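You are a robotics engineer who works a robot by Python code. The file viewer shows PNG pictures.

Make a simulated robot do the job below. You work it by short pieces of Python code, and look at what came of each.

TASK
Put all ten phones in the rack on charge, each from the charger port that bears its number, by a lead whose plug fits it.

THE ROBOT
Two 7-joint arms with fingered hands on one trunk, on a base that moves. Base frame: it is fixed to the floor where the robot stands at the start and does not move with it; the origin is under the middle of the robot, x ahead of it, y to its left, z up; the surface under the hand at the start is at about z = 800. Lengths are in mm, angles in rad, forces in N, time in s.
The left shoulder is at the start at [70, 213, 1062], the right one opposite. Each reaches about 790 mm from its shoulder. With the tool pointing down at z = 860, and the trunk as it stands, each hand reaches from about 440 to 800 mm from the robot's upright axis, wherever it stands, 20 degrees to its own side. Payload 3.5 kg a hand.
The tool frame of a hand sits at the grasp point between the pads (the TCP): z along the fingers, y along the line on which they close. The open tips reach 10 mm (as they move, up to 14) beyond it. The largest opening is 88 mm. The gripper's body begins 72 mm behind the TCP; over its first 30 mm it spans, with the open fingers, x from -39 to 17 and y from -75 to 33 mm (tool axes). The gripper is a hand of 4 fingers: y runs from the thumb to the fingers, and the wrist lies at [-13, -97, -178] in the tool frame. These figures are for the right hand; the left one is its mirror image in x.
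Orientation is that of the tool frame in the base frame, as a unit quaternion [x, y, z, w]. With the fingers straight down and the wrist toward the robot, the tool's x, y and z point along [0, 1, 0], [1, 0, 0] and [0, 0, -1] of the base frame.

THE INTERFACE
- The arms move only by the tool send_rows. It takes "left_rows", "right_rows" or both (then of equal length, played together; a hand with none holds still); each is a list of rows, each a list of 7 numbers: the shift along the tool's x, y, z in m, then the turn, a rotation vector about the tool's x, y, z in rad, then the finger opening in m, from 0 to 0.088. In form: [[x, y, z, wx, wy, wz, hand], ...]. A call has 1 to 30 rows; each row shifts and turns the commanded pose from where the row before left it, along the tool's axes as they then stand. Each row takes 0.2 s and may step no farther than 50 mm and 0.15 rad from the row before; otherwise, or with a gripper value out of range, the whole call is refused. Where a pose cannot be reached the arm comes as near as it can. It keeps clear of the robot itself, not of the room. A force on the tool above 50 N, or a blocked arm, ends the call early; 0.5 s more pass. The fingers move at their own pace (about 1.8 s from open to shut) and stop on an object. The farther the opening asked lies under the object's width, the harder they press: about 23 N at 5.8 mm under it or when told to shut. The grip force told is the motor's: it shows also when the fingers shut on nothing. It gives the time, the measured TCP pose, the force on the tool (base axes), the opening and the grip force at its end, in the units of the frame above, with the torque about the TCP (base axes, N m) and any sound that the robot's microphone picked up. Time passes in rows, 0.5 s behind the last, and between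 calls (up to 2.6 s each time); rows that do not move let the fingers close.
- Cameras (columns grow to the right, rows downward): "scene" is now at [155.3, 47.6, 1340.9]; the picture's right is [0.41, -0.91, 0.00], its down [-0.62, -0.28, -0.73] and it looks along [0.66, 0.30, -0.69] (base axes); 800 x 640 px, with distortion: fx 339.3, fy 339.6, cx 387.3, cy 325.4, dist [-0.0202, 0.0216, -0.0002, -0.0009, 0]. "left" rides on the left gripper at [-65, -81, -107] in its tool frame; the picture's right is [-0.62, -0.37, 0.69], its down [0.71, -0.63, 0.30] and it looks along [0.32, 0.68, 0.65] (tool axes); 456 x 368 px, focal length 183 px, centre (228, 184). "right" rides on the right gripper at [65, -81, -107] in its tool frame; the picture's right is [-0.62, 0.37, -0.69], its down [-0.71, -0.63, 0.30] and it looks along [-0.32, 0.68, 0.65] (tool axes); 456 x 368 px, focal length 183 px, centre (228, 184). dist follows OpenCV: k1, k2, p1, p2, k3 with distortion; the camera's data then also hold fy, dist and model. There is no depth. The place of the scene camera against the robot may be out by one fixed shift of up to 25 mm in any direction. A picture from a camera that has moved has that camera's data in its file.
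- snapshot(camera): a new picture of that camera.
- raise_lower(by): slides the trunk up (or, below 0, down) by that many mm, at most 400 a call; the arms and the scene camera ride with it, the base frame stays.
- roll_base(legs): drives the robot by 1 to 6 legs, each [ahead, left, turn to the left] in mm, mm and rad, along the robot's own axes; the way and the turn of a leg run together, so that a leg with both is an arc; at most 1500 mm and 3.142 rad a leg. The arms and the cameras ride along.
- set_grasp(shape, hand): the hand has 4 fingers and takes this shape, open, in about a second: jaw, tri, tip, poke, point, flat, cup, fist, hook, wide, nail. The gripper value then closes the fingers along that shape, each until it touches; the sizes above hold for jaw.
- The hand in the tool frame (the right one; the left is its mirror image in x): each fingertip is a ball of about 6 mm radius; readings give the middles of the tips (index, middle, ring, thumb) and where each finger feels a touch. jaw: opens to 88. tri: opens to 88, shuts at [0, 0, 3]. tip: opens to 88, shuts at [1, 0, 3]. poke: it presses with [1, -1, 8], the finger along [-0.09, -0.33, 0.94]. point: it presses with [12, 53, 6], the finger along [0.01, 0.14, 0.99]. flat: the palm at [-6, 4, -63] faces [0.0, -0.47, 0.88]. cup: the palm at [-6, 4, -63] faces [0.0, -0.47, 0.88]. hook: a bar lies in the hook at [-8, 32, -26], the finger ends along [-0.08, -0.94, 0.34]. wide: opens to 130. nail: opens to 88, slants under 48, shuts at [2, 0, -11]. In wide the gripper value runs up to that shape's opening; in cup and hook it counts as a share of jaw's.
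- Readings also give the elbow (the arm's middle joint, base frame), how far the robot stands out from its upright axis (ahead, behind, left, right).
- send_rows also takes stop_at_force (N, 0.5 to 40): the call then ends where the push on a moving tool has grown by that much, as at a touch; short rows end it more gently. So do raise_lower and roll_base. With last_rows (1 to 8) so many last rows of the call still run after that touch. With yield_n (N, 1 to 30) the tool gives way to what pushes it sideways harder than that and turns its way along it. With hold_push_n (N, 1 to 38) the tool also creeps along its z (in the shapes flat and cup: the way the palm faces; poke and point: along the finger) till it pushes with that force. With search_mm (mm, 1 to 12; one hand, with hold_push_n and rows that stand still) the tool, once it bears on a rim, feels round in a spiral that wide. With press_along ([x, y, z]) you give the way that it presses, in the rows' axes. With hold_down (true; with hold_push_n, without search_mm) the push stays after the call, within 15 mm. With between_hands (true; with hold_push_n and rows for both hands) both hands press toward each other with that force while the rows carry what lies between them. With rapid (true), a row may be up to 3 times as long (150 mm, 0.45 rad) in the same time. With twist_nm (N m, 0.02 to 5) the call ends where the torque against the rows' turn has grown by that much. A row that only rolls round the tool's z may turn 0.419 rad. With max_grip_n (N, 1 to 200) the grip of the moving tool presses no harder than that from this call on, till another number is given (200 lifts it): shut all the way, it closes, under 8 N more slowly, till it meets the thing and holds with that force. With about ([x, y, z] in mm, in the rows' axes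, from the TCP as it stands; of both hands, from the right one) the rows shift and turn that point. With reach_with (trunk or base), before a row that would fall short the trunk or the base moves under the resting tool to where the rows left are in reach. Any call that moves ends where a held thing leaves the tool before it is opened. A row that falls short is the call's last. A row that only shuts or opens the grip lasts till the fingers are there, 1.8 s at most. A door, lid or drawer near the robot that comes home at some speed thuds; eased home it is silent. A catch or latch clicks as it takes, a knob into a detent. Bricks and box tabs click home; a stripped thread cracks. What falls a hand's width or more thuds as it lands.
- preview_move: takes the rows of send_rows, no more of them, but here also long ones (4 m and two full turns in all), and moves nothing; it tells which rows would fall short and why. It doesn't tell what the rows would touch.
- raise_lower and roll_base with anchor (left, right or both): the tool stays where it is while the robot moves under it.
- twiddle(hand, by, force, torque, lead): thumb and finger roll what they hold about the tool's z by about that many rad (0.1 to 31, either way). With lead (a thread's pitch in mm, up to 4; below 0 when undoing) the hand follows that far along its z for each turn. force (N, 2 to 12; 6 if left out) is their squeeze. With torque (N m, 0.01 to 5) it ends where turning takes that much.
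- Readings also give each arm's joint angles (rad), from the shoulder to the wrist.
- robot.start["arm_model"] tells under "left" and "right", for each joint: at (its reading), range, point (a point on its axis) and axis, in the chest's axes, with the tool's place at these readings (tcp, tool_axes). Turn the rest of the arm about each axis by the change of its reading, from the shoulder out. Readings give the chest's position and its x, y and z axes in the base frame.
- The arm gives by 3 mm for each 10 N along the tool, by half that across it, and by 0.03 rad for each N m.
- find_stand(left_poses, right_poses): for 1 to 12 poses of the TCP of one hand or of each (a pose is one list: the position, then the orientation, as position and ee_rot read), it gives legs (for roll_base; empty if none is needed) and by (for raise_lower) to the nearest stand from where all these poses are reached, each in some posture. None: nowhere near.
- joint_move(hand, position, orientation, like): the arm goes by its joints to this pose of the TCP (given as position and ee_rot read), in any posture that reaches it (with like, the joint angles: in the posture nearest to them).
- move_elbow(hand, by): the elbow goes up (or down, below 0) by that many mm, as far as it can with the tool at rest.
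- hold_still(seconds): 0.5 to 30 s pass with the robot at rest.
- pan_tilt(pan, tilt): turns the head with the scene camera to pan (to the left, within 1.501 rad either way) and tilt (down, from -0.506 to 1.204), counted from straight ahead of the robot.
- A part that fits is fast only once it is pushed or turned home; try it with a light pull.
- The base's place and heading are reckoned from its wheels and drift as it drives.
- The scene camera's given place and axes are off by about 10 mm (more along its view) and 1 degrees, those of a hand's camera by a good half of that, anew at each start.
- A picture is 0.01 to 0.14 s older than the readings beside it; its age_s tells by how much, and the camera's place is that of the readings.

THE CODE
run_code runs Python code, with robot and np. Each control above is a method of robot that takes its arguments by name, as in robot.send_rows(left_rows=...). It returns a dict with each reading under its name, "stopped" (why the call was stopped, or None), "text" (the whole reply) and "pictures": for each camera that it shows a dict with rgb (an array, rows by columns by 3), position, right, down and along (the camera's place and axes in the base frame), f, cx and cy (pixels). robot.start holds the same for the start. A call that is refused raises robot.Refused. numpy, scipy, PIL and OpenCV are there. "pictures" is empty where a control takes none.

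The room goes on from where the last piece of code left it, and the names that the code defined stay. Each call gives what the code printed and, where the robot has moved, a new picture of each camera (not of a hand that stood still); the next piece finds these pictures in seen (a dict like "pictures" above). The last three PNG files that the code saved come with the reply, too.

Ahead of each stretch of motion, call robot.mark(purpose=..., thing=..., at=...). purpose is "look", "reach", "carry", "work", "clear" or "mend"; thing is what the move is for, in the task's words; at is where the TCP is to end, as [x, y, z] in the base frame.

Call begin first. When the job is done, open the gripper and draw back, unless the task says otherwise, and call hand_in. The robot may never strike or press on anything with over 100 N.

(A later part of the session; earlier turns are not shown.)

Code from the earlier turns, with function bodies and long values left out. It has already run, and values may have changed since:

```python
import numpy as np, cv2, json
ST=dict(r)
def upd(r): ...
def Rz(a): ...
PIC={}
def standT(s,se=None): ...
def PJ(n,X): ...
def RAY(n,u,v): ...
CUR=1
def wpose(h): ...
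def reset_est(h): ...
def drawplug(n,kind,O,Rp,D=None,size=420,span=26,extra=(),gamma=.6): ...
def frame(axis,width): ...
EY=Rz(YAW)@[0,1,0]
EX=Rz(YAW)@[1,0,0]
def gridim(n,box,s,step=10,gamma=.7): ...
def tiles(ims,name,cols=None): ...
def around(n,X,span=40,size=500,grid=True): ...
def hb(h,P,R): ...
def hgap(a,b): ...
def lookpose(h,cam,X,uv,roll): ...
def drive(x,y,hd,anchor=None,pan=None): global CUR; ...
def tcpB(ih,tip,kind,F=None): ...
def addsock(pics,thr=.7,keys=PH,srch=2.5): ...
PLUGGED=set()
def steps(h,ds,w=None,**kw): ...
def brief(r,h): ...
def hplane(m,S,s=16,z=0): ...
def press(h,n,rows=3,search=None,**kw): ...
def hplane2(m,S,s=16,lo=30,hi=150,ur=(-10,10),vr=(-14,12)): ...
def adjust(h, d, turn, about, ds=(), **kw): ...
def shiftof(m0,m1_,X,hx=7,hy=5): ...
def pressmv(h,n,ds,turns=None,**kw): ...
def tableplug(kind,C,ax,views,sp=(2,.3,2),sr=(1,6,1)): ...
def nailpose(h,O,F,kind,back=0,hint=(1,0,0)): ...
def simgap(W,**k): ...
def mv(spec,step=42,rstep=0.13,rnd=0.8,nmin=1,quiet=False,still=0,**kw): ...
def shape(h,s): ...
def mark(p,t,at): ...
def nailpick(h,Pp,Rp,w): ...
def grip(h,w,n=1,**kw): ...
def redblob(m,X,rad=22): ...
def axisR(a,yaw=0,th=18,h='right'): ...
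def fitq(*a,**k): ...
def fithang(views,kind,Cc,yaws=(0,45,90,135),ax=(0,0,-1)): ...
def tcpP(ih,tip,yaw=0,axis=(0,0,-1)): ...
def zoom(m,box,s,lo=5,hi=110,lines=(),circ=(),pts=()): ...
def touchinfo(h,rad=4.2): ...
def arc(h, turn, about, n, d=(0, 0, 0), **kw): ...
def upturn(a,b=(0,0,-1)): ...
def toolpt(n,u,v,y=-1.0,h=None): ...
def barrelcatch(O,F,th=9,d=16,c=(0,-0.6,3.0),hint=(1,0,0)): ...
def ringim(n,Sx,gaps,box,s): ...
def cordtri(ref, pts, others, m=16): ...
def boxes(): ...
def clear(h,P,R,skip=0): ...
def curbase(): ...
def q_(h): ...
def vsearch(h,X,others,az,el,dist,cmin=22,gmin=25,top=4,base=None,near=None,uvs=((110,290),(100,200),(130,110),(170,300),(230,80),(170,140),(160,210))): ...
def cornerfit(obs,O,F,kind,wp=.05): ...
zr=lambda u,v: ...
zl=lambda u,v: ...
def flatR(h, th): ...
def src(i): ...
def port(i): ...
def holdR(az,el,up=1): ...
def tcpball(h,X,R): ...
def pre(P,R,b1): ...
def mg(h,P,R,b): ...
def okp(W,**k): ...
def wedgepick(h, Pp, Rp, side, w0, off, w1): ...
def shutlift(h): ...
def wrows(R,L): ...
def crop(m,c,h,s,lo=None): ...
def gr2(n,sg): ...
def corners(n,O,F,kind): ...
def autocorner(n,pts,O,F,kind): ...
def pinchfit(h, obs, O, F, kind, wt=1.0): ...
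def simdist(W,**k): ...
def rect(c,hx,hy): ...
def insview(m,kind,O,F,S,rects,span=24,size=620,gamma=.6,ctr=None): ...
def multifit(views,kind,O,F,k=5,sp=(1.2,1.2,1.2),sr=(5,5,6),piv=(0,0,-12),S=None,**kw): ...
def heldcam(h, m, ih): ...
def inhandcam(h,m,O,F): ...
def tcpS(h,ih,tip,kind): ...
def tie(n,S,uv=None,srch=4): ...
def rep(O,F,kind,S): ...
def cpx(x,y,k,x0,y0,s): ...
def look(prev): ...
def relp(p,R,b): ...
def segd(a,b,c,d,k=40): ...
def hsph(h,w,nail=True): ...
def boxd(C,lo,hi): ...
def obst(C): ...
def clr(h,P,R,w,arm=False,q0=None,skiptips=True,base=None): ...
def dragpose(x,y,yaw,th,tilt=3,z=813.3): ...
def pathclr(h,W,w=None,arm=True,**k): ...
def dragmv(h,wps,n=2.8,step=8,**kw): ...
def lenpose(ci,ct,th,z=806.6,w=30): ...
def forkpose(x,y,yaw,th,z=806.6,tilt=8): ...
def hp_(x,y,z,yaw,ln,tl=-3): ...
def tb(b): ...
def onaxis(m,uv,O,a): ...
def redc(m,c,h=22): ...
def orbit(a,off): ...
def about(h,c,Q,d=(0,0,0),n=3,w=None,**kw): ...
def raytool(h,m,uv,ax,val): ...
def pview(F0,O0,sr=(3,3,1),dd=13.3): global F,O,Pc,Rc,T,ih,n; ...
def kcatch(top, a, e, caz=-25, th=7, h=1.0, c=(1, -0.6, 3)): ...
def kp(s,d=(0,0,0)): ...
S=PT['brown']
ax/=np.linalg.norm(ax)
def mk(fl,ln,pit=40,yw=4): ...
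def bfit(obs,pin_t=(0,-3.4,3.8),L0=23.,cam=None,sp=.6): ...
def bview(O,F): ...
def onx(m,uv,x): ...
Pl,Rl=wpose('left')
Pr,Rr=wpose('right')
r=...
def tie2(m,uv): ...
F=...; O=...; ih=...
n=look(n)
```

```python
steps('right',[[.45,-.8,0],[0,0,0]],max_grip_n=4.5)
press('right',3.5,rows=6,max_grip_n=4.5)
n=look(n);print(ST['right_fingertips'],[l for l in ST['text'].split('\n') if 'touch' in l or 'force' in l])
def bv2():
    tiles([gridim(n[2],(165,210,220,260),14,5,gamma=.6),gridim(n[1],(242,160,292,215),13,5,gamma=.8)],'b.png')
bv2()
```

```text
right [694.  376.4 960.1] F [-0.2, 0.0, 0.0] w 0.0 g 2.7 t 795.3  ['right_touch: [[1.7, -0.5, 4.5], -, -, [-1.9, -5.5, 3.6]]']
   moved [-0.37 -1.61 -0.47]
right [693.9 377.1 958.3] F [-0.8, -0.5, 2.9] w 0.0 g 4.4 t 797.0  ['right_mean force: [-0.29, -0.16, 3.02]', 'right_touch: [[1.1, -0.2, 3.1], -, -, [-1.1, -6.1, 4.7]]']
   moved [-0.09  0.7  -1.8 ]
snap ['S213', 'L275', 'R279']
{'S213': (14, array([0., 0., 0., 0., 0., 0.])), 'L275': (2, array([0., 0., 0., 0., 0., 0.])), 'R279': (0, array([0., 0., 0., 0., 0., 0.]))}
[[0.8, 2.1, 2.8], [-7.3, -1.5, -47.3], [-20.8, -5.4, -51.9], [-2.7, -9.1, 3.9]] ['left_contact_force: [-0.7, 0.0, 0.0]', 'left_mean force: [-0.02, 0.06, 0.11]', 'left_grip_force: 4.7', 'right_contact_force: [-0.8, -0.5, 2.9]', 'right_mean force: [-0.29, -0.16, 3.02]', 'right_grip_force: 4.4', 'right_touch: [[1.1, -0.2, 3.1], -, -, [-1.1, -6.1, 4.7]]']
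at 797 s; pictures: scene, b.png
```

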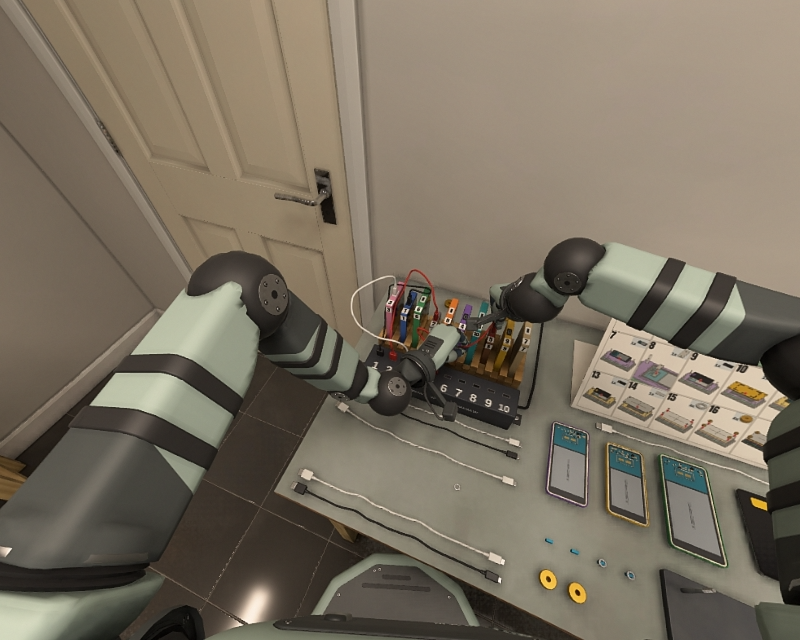

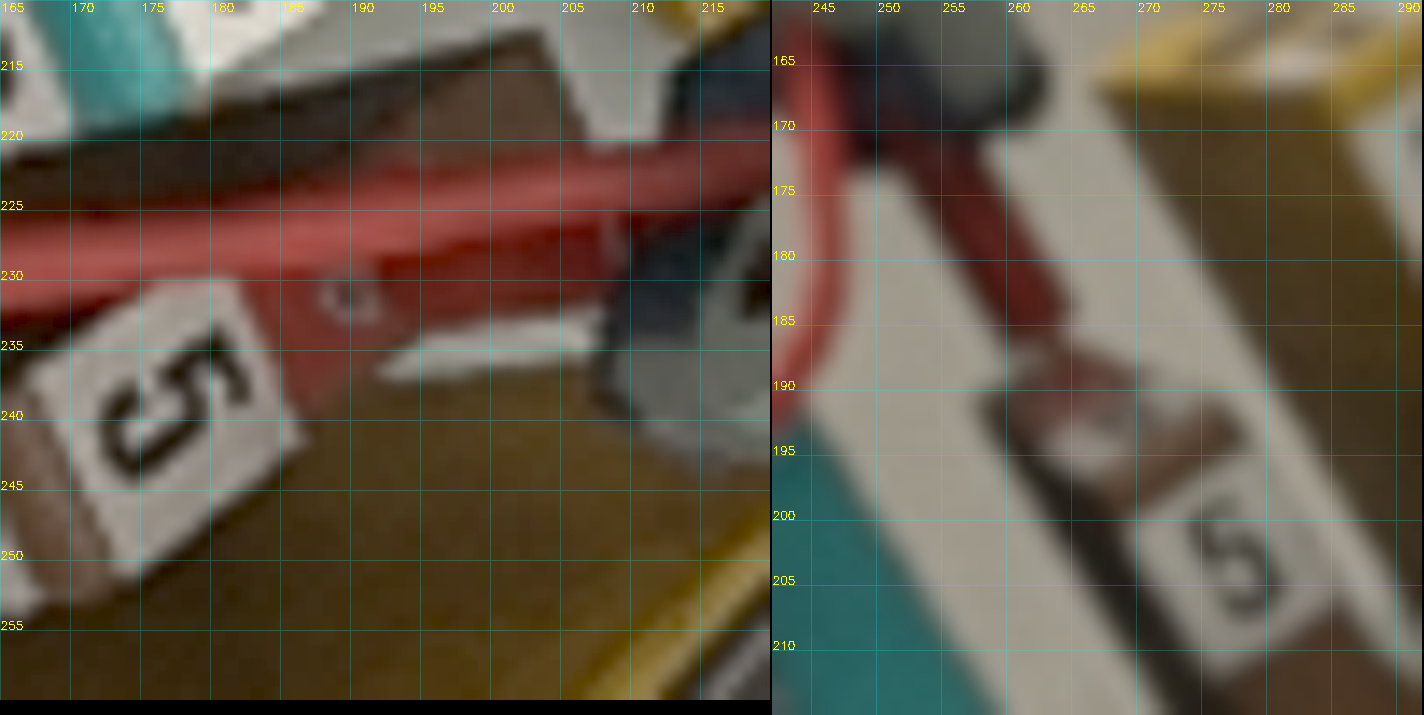

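```python
tie2(n[2],(190.2,229.9));tie2(n[1],(266.3,191.6))
for z in(7,8,9,10): print(z,PJ(n[1],S+[0,0,z]).round(1),PJ(n[2],S+[0,0,z]).round(1))
print(PJ(n[1],S+[0,0,25]).round(1),PJ(n[2],S+[0,0,28]).round(1))
O=S+[0,0,8.8];F=frame([0,0,-1],[0,1,0])
Pc,Rc=heldcam('right',n[2],(np.zeros(3),np.eye(3)));print('pinch-S',Pc+Rc@[-.9,-3.4,3.6]-S,Pc+Rc@[-1.1,-5.3,3.6]-S)
tiles([drawplug(k,'P',O,F,size=600,span=22) for k in n[1:]],'a.png')
```

```text
R279 [0.9 0.2 0.6]
L275 [0. 0. 0.]
7 [263.3 186.7] [195.4 229. ]
8 [262.9 186. ] [196.2 228.9]
9 [262.4 185.3] [197.  228.8]
10 [262.  184.6] [197.8 228.7]
[255.5 173.9] [213.  226.2]
pinch-S [ 3.54  0.58 32.43] [ 1.88 -0.35 32.37]
at 797 s; pictures: a.png
```

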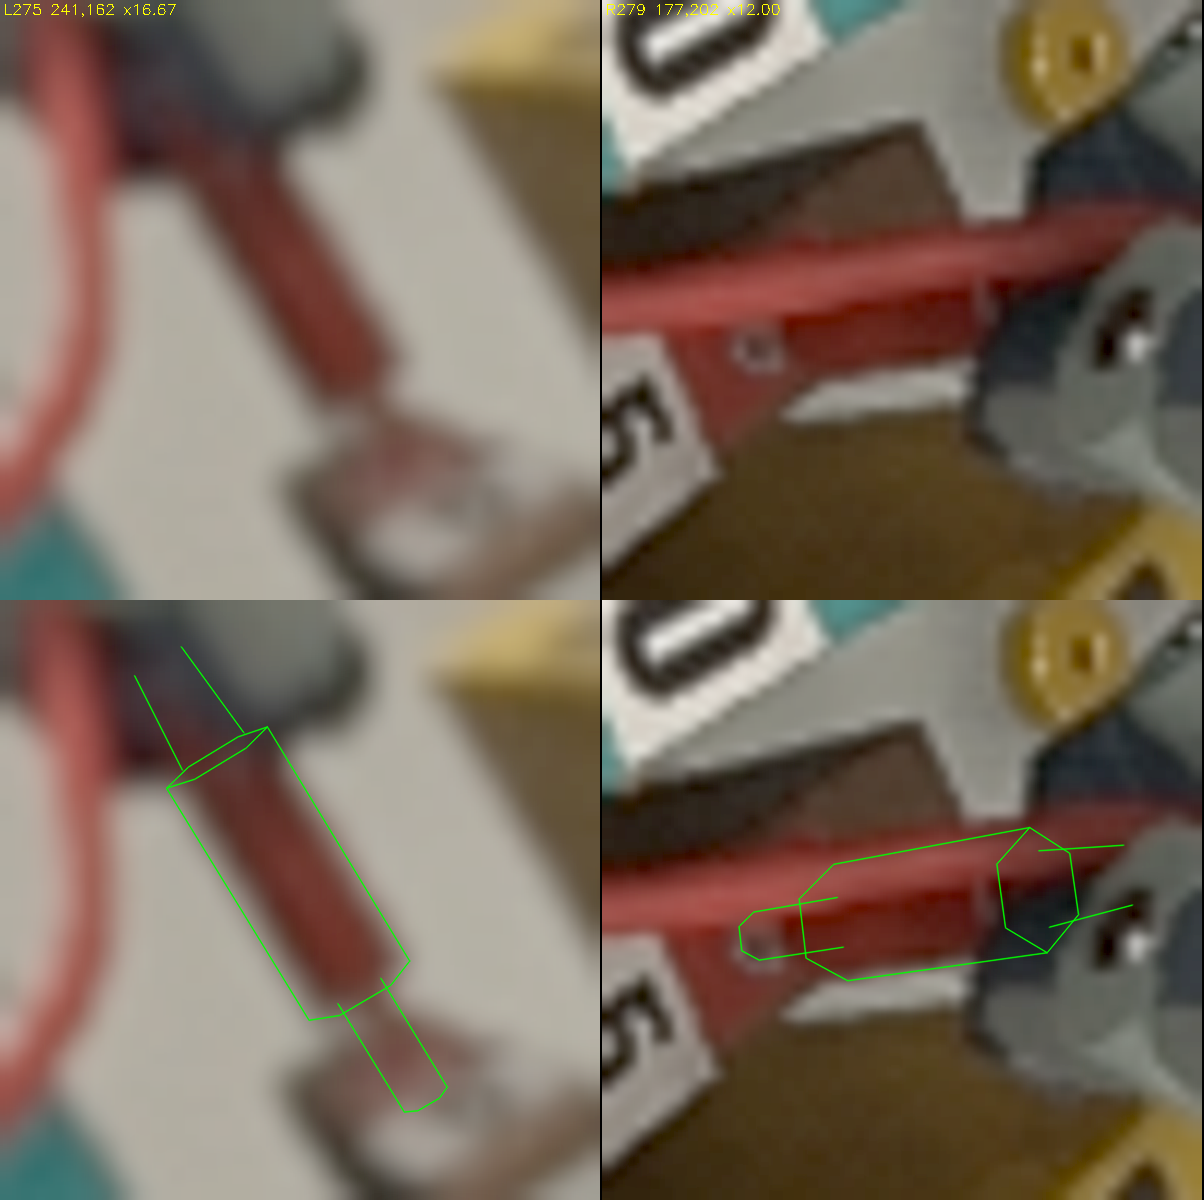

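```python
from scipy.ndimage import map_coordinates
def prof(m,X0,dirv,ts,f):
    im=PIC[m]['p']['rgb'].astype(float);uv=np.array([PJ(m,X0+t*np.array(dirv)) for t in ts])-.5
    v=np.stack([map_coordinates(im[...,c],[uv[:,1],uv[:,0]],order=3) for c in range(3)],1);return f(v)
ts=np.arange(-10,10.01,.5)
import matplotlib;matplotlib.use('Agg');import matplotlib.pyplot as plt
fig,ax=plt.subplots(1,3,figsize=(18,6))
for z in(12,16,20,24):
    g=prof(n[1],S+[0,0,z],EY,ts,lambda v:v[:,1]);ax[0].plot(ts,g,label=str(z));w=np.clip(np.median(np.r_[g[:4],g[-4:]])-g,0,None);w[np.abs(ts)>7]=0;print(z,'centre',(w*ts).sum()/w.sum())
for z in(-6,-15,-24,-30):
    g=prof(n[1],S-25.8*EX+[0,0,z],EY,np.arange(-14,14.01,.5),lambda v:v[:,1]);ax[1].plot(np.arange(-14,14.01,.5),g,label=str(z))
for x in(-23,-19,-12,-4,4,15,22):
    g=prof(n[1],S+x*EX,EY,np.arange(-14,14.01,.5),lambda v:v[:,1]);ax[2].plot(np.arange(-14,14.01,.5),g,label=str(x))
for a_ in ax: a_.legend();a_.grid()
fig.savefig('a.png',dpi=90)
```

```text
Traceback (most recent call last):
  File "code521", line 6, in <module>
    import matplotlib;matplotlib.use('Agg');import matplotlib.pyplot as plt
    ^^^^^^^^^^^^^^^^^
ModuleNotFoundError: No module named 'matplotlib'
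at 797 s; pictures: none, as the robot has not moved
```

```python
def rect(m,X0,u,v,ur,vr,s=14,gam=.8,lines=()):
    im=PIC[m]['p']['rgb'].astype(float);us=np.arange(ur[0],ur[1],1/s);vs=np.arange(vr[1],vr[0],-1/s)
    c=np.array([PJ(m,X0+a*np.array(u)+b_*np.array(v)) for a in ur for b_ in vr],np.float32);d=np.array([[(a-ur[0])*s,(vr[1]-b_)*s] for a in ur for b_ in vr],np.float32)
    H=cv2.getPerspectiveTransform(d-.5,c-.5);o=cv2.warpPerspective(im,H,(len(us),len(vs)),flags=cv2.INTER_CUBIC|cv2.WARP_INVERSE_MAP)
    o=(255*(np.clip(o,0,255)/255)**gam).astype(np.uint8).copy()
    for (a,b_),(c_,d_) in lines: cv2.line(o,(int((a-ur[0])*s),int((vr[1]-b_)*s)),(int((c_-ur[0])*s),int((vr[1]-d_)*s)),(0,255,0),1)
    return o
for z in(12,16,20,24):
    g=prof(n[1],S+[0,0,z],EY,ts,lambda v:v[:,1]);w=np.clip(np.median(np.r_[g[:4],g[-4:]])-g,0,None);w[np.abs(ts)>7]=0;print(z,'centre',(w*ts).sum()/w.sum())
L1=[((-4.1,9.3),(-4.1,29)),((4.1,9.3),(4.1,29)),((-4.1,9.3),(4.1,9.3)),((0,-8),(0,2)),((-7,0),(7,0))]
L2=[((-6.4,-30),(-6.4,0)),((6.4,-30),(6.4,0)),((-9,0),(9,0)),((-9,-3.5),(9,-3.5)),((-9,-18.3),(9,-18.3))]
L3=[((-6.4,-23),(-6.4,25)),((6.4,-23),(6.4,25)),((-2,0),(2,0)),((0,-2),(0,2)),((-9,-8.4),(9,-8.4)),((-9,-23.1),(9,-23.1))]
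tiles([rect(n[1],S,-EY,[0,0,1],(-14,14),(-15,38),lines=L1),rect(n[1],S-25.8*EX,-EY,[0,0,1],(-14,14),(-32,10),lines=L2),rect(n[2],S-25.8*EX,-EY,[0,0,1],(-14,14),(-32,10),lines=L2,gam=.6),rect(n[2],S,-EY,EX,(-14,14),(-28,28),lines=L3,gam=.6),rect('R274',S,-EY,EX,(-14,14),(-28,28),lines=L3,gam=.6)],'a.png')
```

```text
12 centre -0.17695547889268265
16 centre -0.1665863752115026
20 centre -0.28542038544161075
24 centre -0.21014793138633242
at 797 s; pictures: a.png
```

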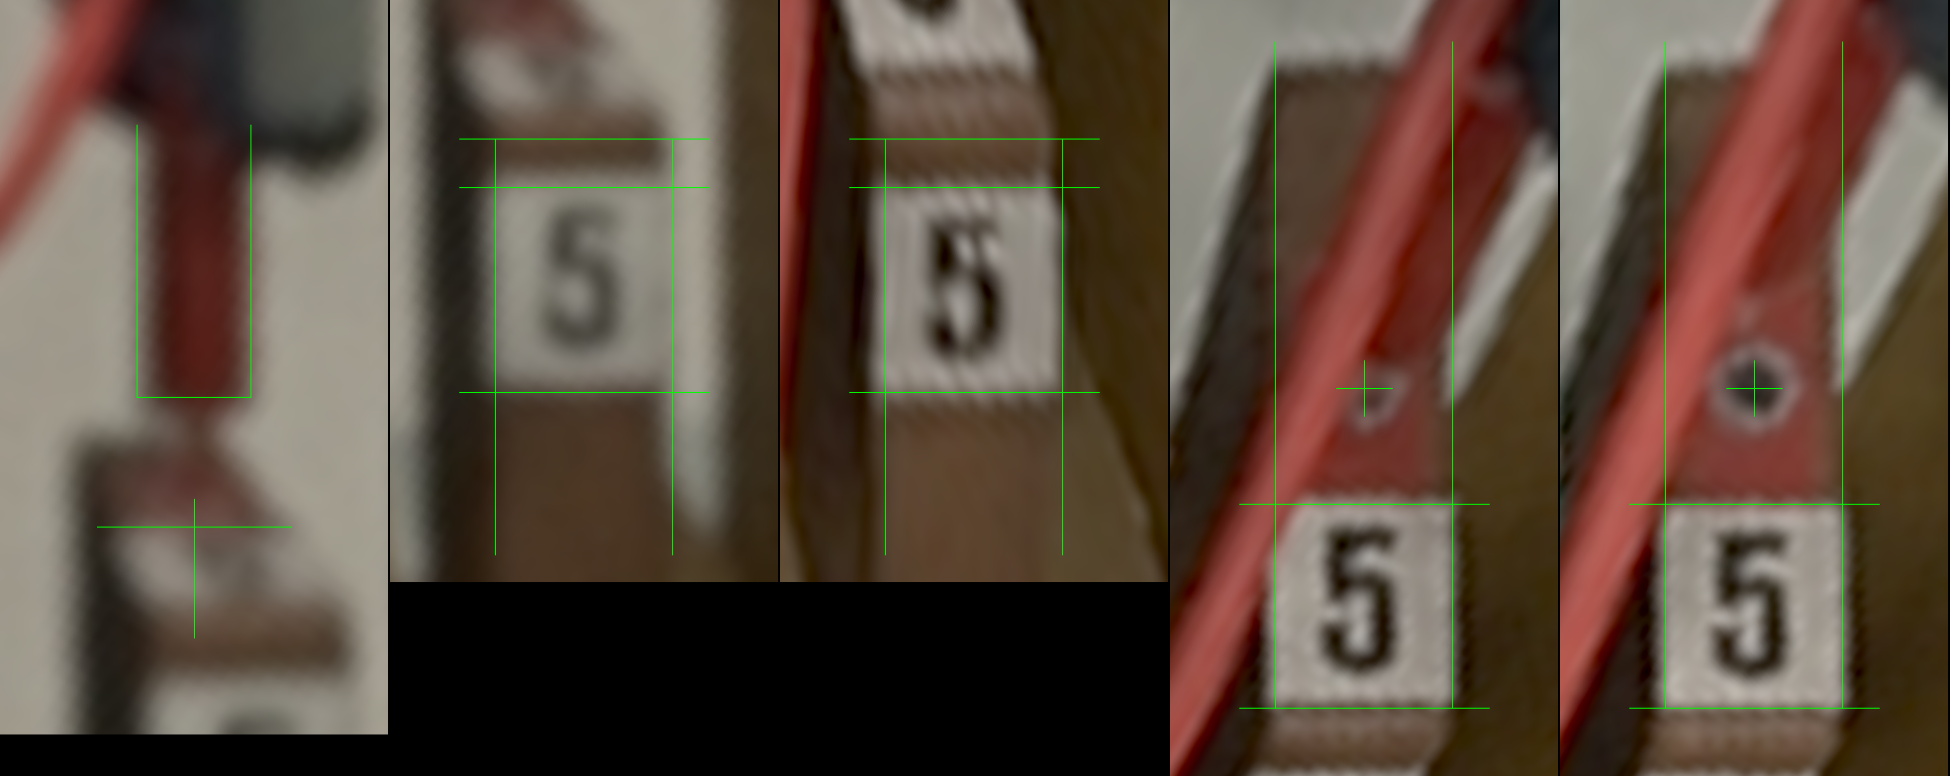

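```python
press('right',7,rows=8,max_grip_n=5.5)
n=look(n);print(ST['right_fingertips'],[l for l in ST['text'].split('\n') if 'touch' in l or 'force' in l])
def bv3():
    tiles([gridim(n[2],(170,208,225,255),13,5,gamma=.6),rect(n[1],S,-EY,[0,0,1],(-14,14),(-15,38),lines=L1)],'b.png')
bv3()
```

```text
right [693.6 378.1 956.1] F [0.0, -0.5, 7.0] w 0.0 g 5.4 t 798.7  ['right_mean force: [0.24, -0.16, 5.12]', 'right_touch: [[0.9, -0.1, 4.7], -, -, [-1.6, -4.0, 2.9]]']
   moved [-0.67  0.29 -2.08]
snap ['S214', 'L276', 'R280']
{'S214': (14, array([0., 0., 0., 0., 0., 0.])), 'L276': (2, array([0., 0., 0., 0., 0., 0.])), 'R280': (0, array([0., 0., 0., 0., 0., 0.]))}
[[2.4, 2.8, 3.8], [-6.3, -2.9, -48.2], [-20.7, -3.6, -53.9], [-4.3, -7.0, 2.9]] ['left_contact_force: [0.6, -0.3, 0.7]', 'left_mean force: [0.21, -0.04, 0.19]', 'left_grip_force: 4.6', 'right_contact_force: [0.0, -0.5, 7.0]', 'right_mean force: [0.24, -0.16, 5.12]', 'right_grip_force: 5.4', 'right_touch: [[0.9, -0.1, 4.7], -, -, [-1.6, -4.0, 2.9]]']
at 799 s; pictures: scene, b.png
```

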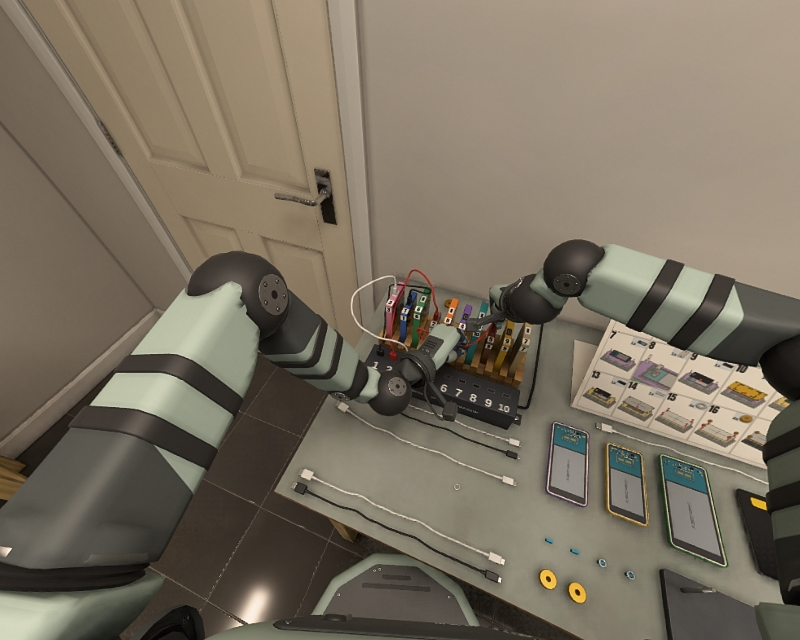

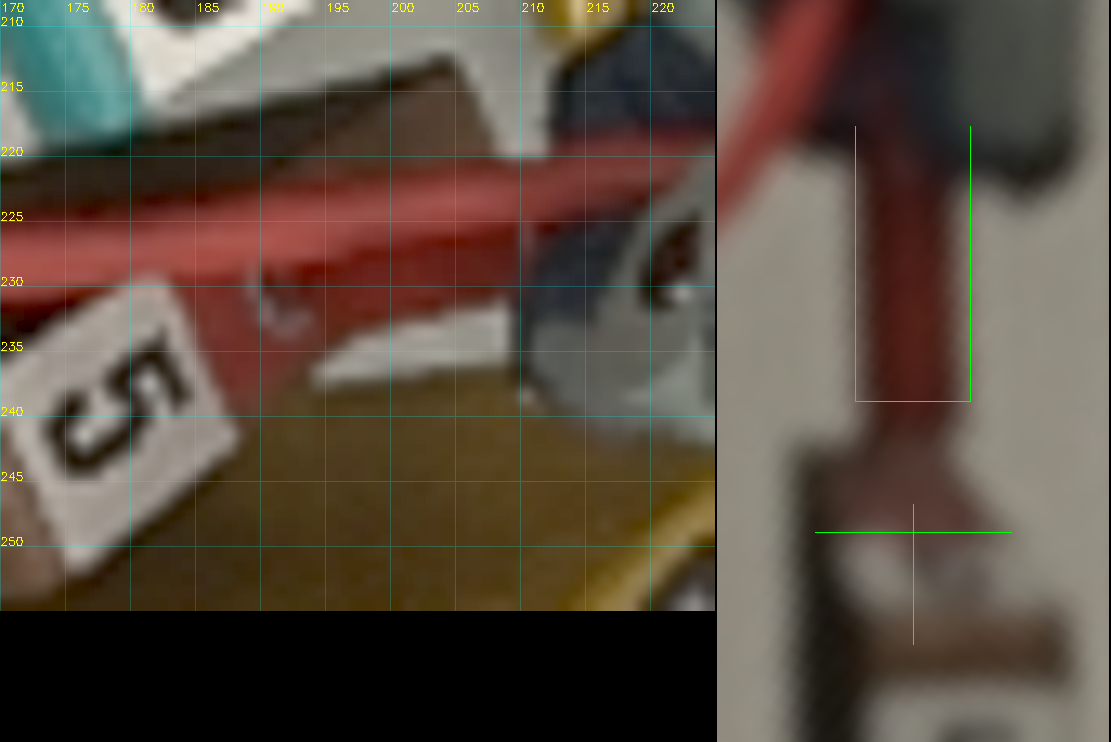

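```python
press('right',14,rows=9,max_grip_n=6)
n=look(n);print(ST['right_fingertips'],[l for l in ST['text'].split('\n') if 'touch' in l or 'force' in l])
bv3()
```

```text
right [696.2 380.1 949.1] F [1.3, -0.7, 11.7] w 0.0 g 5.9 t 800.8  ['right_mean force: [0.86, -0.19, 10.17]', 'right_touch: [[0.9, -0.5, 3.9], -, -, [-2.5, -4.8, 2.2]]', 'heard: snap']
   moved [ 1.88  1.65 -6.82]
snap ['S215', 'L277', 'R281']
{'S215': (14, array([0., 0., 0., 0., 0., 0.])), 'L277': (2, array([0., 0., 0., 0., 0., 0.])), 'R281': (0, array([0., 0., 0., 0., 0., 0.]))}
[[2.1, 1.9, 2.5], [-6.9, -2.1, -48.9], [-20.8, -2.9, -55.7], [-6.2, -5.0, 1.7]] ['left_contact_force: [0.2, -0.4, 0.6]', 'left_mean force: [0.17, 0.03, 0.17]', 'left_grip_force: 4.7', 'right_contact_force: [1.3, -0.7, 11.7]', 'right_mean force: [0.86, -0.19, 10.17]', 'right_grip_force: 5.9', 'right_touch: [[0.9, -0.5, 3.9], -, -, [-2.5, -4.8, 2.2]]']
at 801 s; pictures: scene, right, b.png
```

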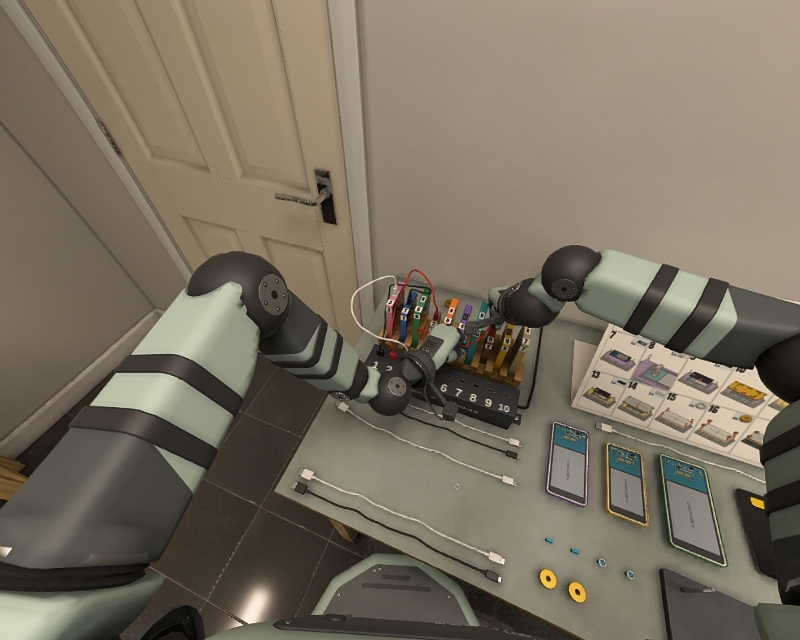

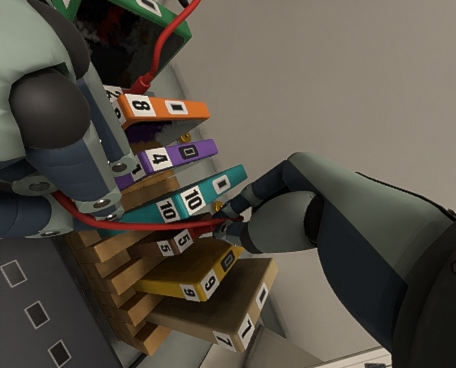

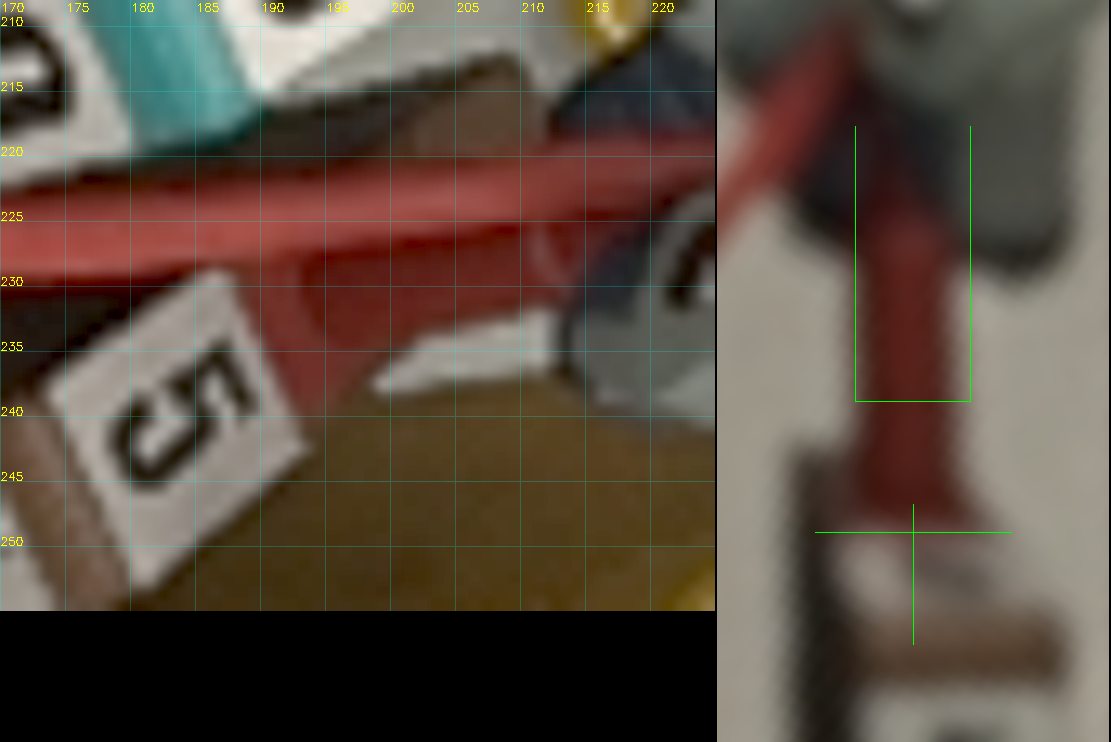

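```python
steps('right',[[-.5,-.3,2],[-.4,-.3,2],[0,-.2,1.2],[0,0,.8],[0,0,0],[0,0,0],[0,0,0]])
n=look(n);print(ST['right_fingertips'],[l for l in ST['text'].split('\n') if 'touch' in l or 'force' in l])
bv3()
```

```text
right [693.2 376.  950.3] F [1.7, 1.2, 3.2] w 0.0 g 6.3 t 802.2  ['right_mean force: [1.94, 1.44, 3.84]', 'right_touch: [[2.9, -2.0, 4.2], -, -, [-0.8, -5.5, 0.6]]']
   moved [-2.71 -4.25  1.57]
snap ['S216', 'L278', 'R282']
{'S216': (14, array([0., 0., 0., 0., 0., 0.])), 'L278': (2, array([0., 0., 0., 0., 0., 0.])), 'R282': (0, array([0., 0., 0., 0., 0., 0.]))}
[[2.4, 0.4, 3.4], [-6.9, -2.1, -48.9], [-20.8, -2.9, -55.7], [-4.4, -4.1, 3.7]] ['left_contact_force: [0.0, -0.3, 0.4]', 'left_mean force: [-0.28, 0.03, -0.04]', 'left_grip_force: 4.6', 'right_contact_force: [1.7, 1.2, 3.2]', 'right_mean force: [1.94, 1.44, 3.84]', 'right_grip_force: 6.3', 'right_touch: [[2.9, -2.0, 4.2], -, -, [-0.8, -5.5, 0.6]]']
at 802 s; pictures: scene, b.png
```

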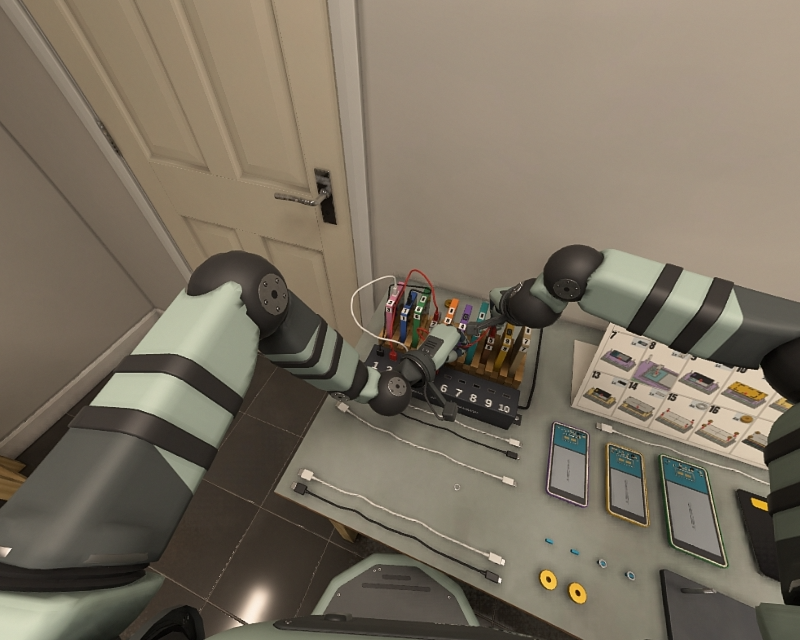

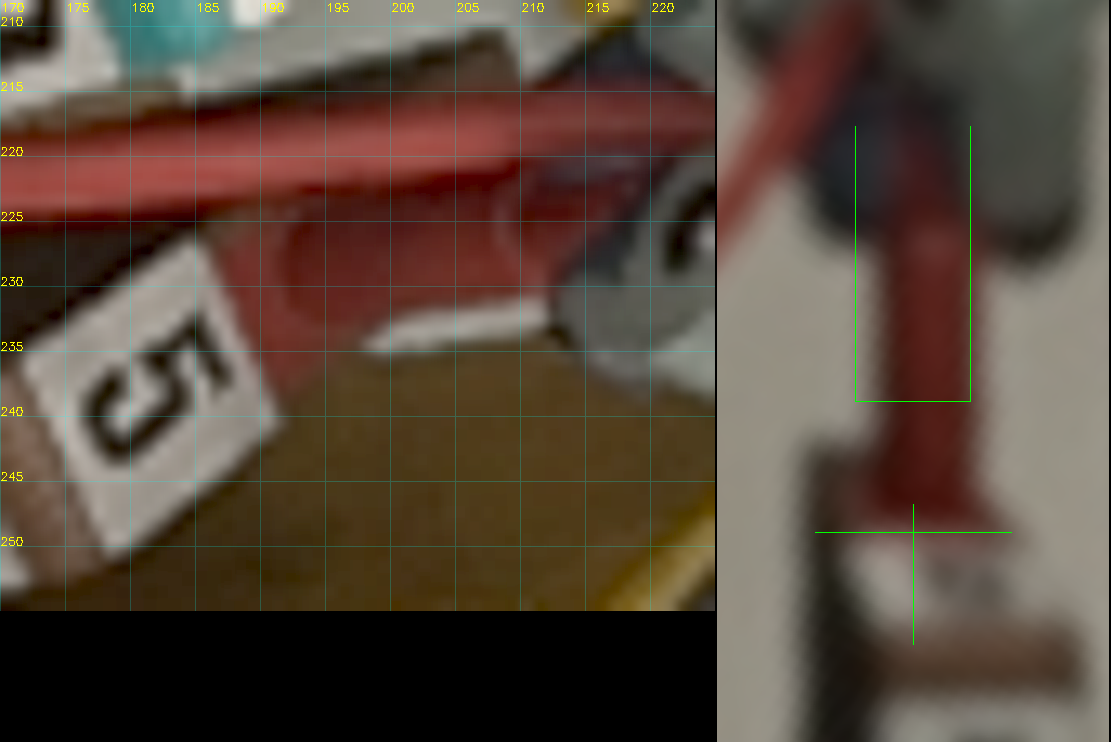

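```python
steps('right',[[.8,.7,1.5],[.6,.6,1.5],[0,0,1.0],[0,0,0],[0,0,0],[0,0,0]])
n=look(n);print(ST['right_fingertips'],[l for l in ST['text'].split('\n') if 'touch' in l or 'force' in l])
bv3()
```

```text
right [694.6 377.8 950.6] F [0.8, 0.8, 0.0] w 0.0 g 3.2 t 803.5  ['right_mean force: [0.52, 0.26, 0.22]', 'right_touch: [[1.9, -2.5, 4.2], -, -, [-1.0, -4.8, 1.4]]']
   moved [0.56 1.28 0.33]
snap ['S217', 'L279', 'R283']
{'S217': (14, array([0., 0., 0., 0., 0., 0.])), 'L279': (2, array([0., 0., 0., 0., 0., 0.])), 'R283': (0, array([0., 0., 0., 0., 0., 0.]))}
[[2.0, 1.0, 2.6], [-6.9, -3.6, -45.8], [-21.2, -3.5, -51.3], [-4.0, -4.8, 2.9]] ['left_contact_force: [0.3, -0.1, -0.6]', 'left_mean force: [-0.06, 0.27, -0.24]', 'left_grip_force: 4.9', 'right_contact_force: [0.8, 0.8, 0.0]', 'right_mean force: [0.52, 0.26, 0.22]', 'right_grip_force: 3.2', 'right_touch: [[1.9, -2.5, 4.2], -, -, [-1.0, -4.8, 1.4]]']
at 804 s; pictures: scene, b.png
```

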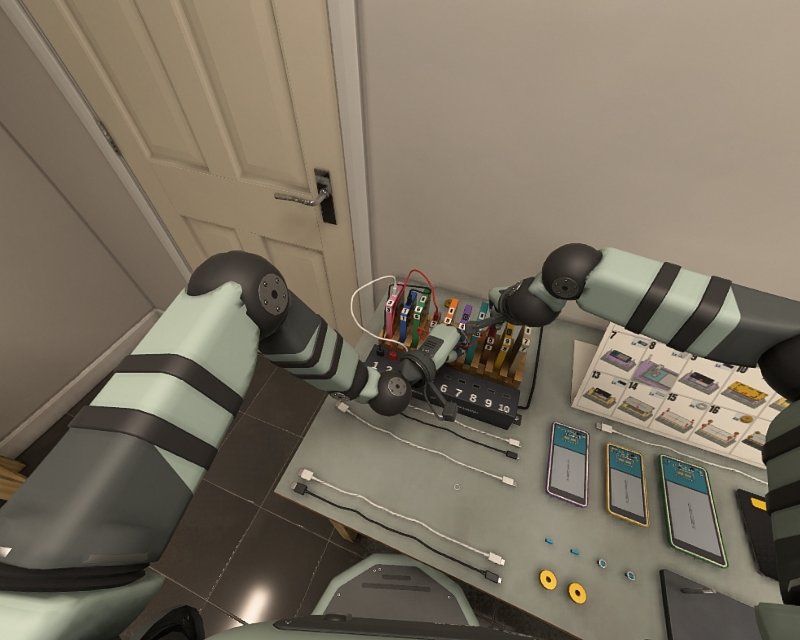

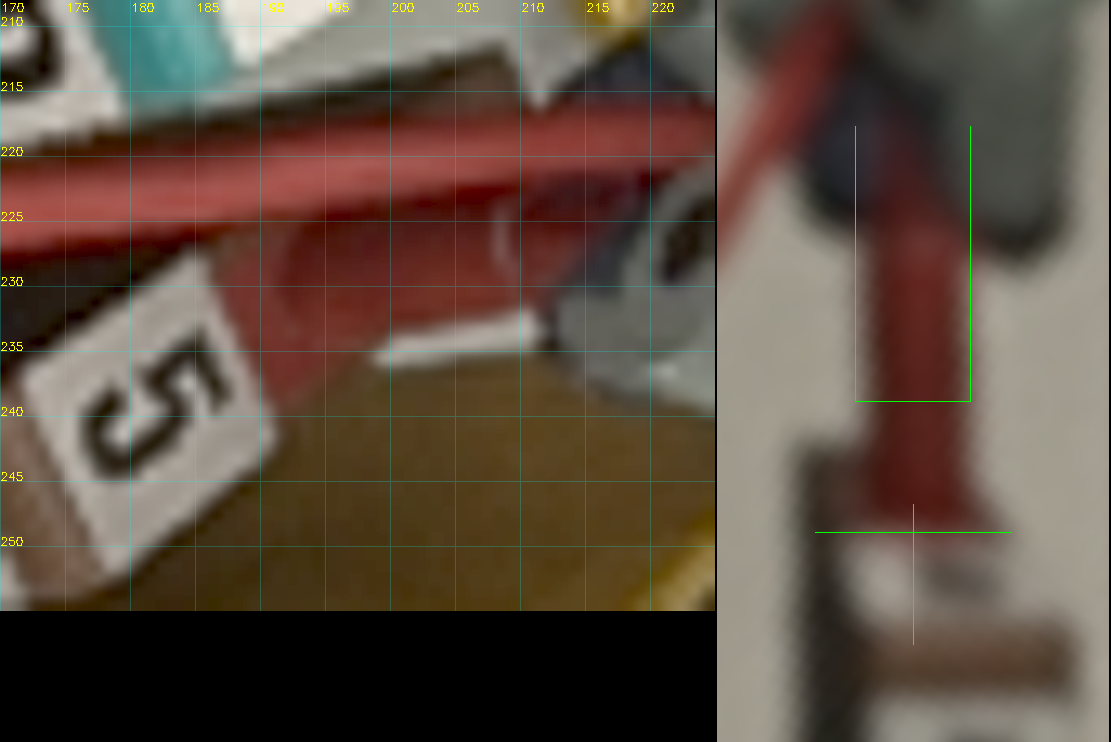

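```python
steps('right',[[.2,.1,1.6],[0,0,0],[0,0,0],[0,0,0]])
Pr,Rr=wpose('right')
mark('clear','red lead of phone 5',[660,345,1060])
grip('right',15)
mv({'right':[(Pr+[0,-2,14],Rr,15),(Pr+[-3,-6,45],Rr,18),(np.array([665,350,1050.]),Rz(-8)@Rr,22)]},step=16,stop_at_force=None) if False else None
mv({'right':[(Pr+[0,-2,14],Rr,15),(Pr+[-3,-6,45],Rr,18),(np.array([665,350,1050.]),Rz(-8)@Rr,22)]},step=16)
n=look(n)
tiles([around(n[1],S+[-20,15,30],70,600),around(n[2],S+[-20,15,20],70,600),around(n[0],S+[-20,15,20],70,600)],'b.png')
```

```text
right [695.1 377.  951.8] F [0.6, 0.6, -0.3] w 0.0 g 3.2 t 804.4  ['right_mean force: [0.63, 0.22, -0.25]', 'right_touch: [[2.1, -2.3, 4.2], -, -, [-1.0, -5.6, 0.3]]']
   moved [ 0.42 -1.44  1.17]
right [695.1 377.  951.8] F [-0.3, -0.7, -0.4] w 15.9 g 0.1 t 805.5  ['right_mean force: [0.09, -0.3, -0.5]']
   tips [[0.4, 13.4, 3.3], [-7.5, -3.6, -40.1], [-21.6, -6.2, -45.8], [0.7, -15.5, 1.8]]
right [ 662.6  350.6 1053.4] F [-0.9, -0.4, -0.6] w 19.7 g 0.1 t 807.5  []
   err [-2.4  0.5  3.4] [ 0.3 -0.2  0.1] q [2.0, 0.6, 1.3, 1.9, 1.3, 0.4, -0.3]
snap ['S218', 'L280', 'R284']
{'S218': (14, array([0., 0., 0., 0., 0., 0.])), 'L280': (2, array([0., 0., 0., 0., 0., 0.])), 'R284': (4, array([0., 0., 0., 0., 0., 0.]))}
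at 808 s; pictures: scene, right, b.png
```

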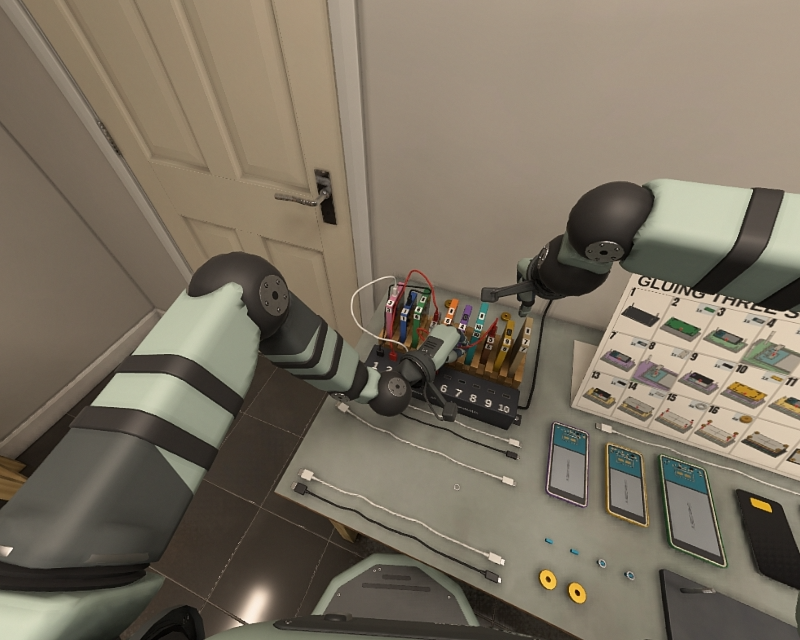

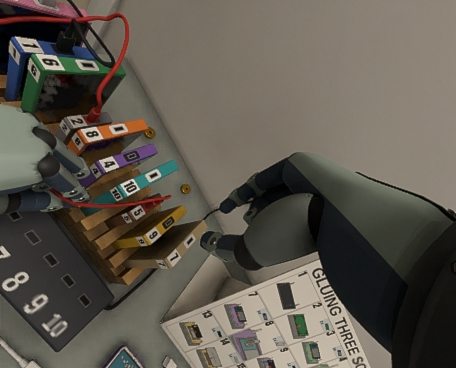

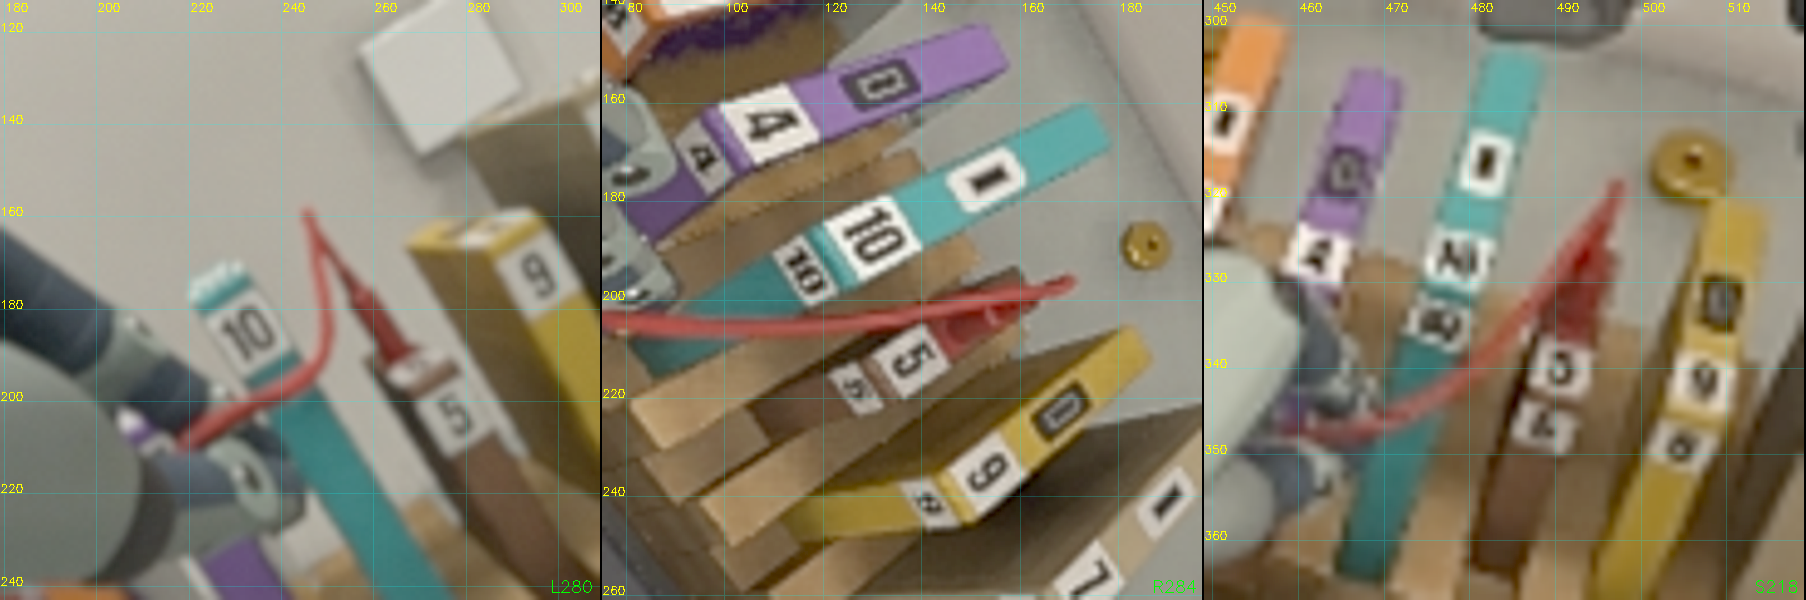

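```python
PLUGGED.add('brown')
```

```text
at 808 s; pictures: none, as the robot has not moved
```

```python
import linecache
keys=[k for k in linecache.cache if k.startswith('code')]
keys.sort(key=lambda k:int(k[4:]))
print(len(keys),keys[:3],keys[-3:])
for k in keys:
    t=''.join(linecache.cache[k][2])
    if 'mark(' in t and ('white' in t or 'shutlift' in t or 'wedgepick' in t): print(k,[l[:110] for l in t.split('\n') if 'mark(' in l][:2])
```

```text
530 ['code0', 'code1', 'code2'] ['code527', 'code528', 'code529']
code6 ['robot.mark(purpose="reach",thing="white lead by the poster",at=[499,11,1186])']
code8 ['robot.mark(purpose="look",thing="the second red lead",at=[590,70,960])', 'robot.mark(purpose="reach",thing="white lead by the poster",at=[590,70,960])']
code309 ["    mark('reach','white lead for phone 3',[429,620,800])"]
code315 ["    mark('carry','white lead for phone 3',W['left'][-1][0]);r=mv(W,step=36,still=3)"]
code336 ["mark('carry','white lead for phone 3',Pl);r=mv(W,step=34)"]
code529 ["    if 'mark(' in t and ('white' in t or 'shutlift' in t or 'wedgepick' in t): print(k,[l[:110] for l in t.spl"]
at 808 s; pictures: none, as the robot has not moved
```

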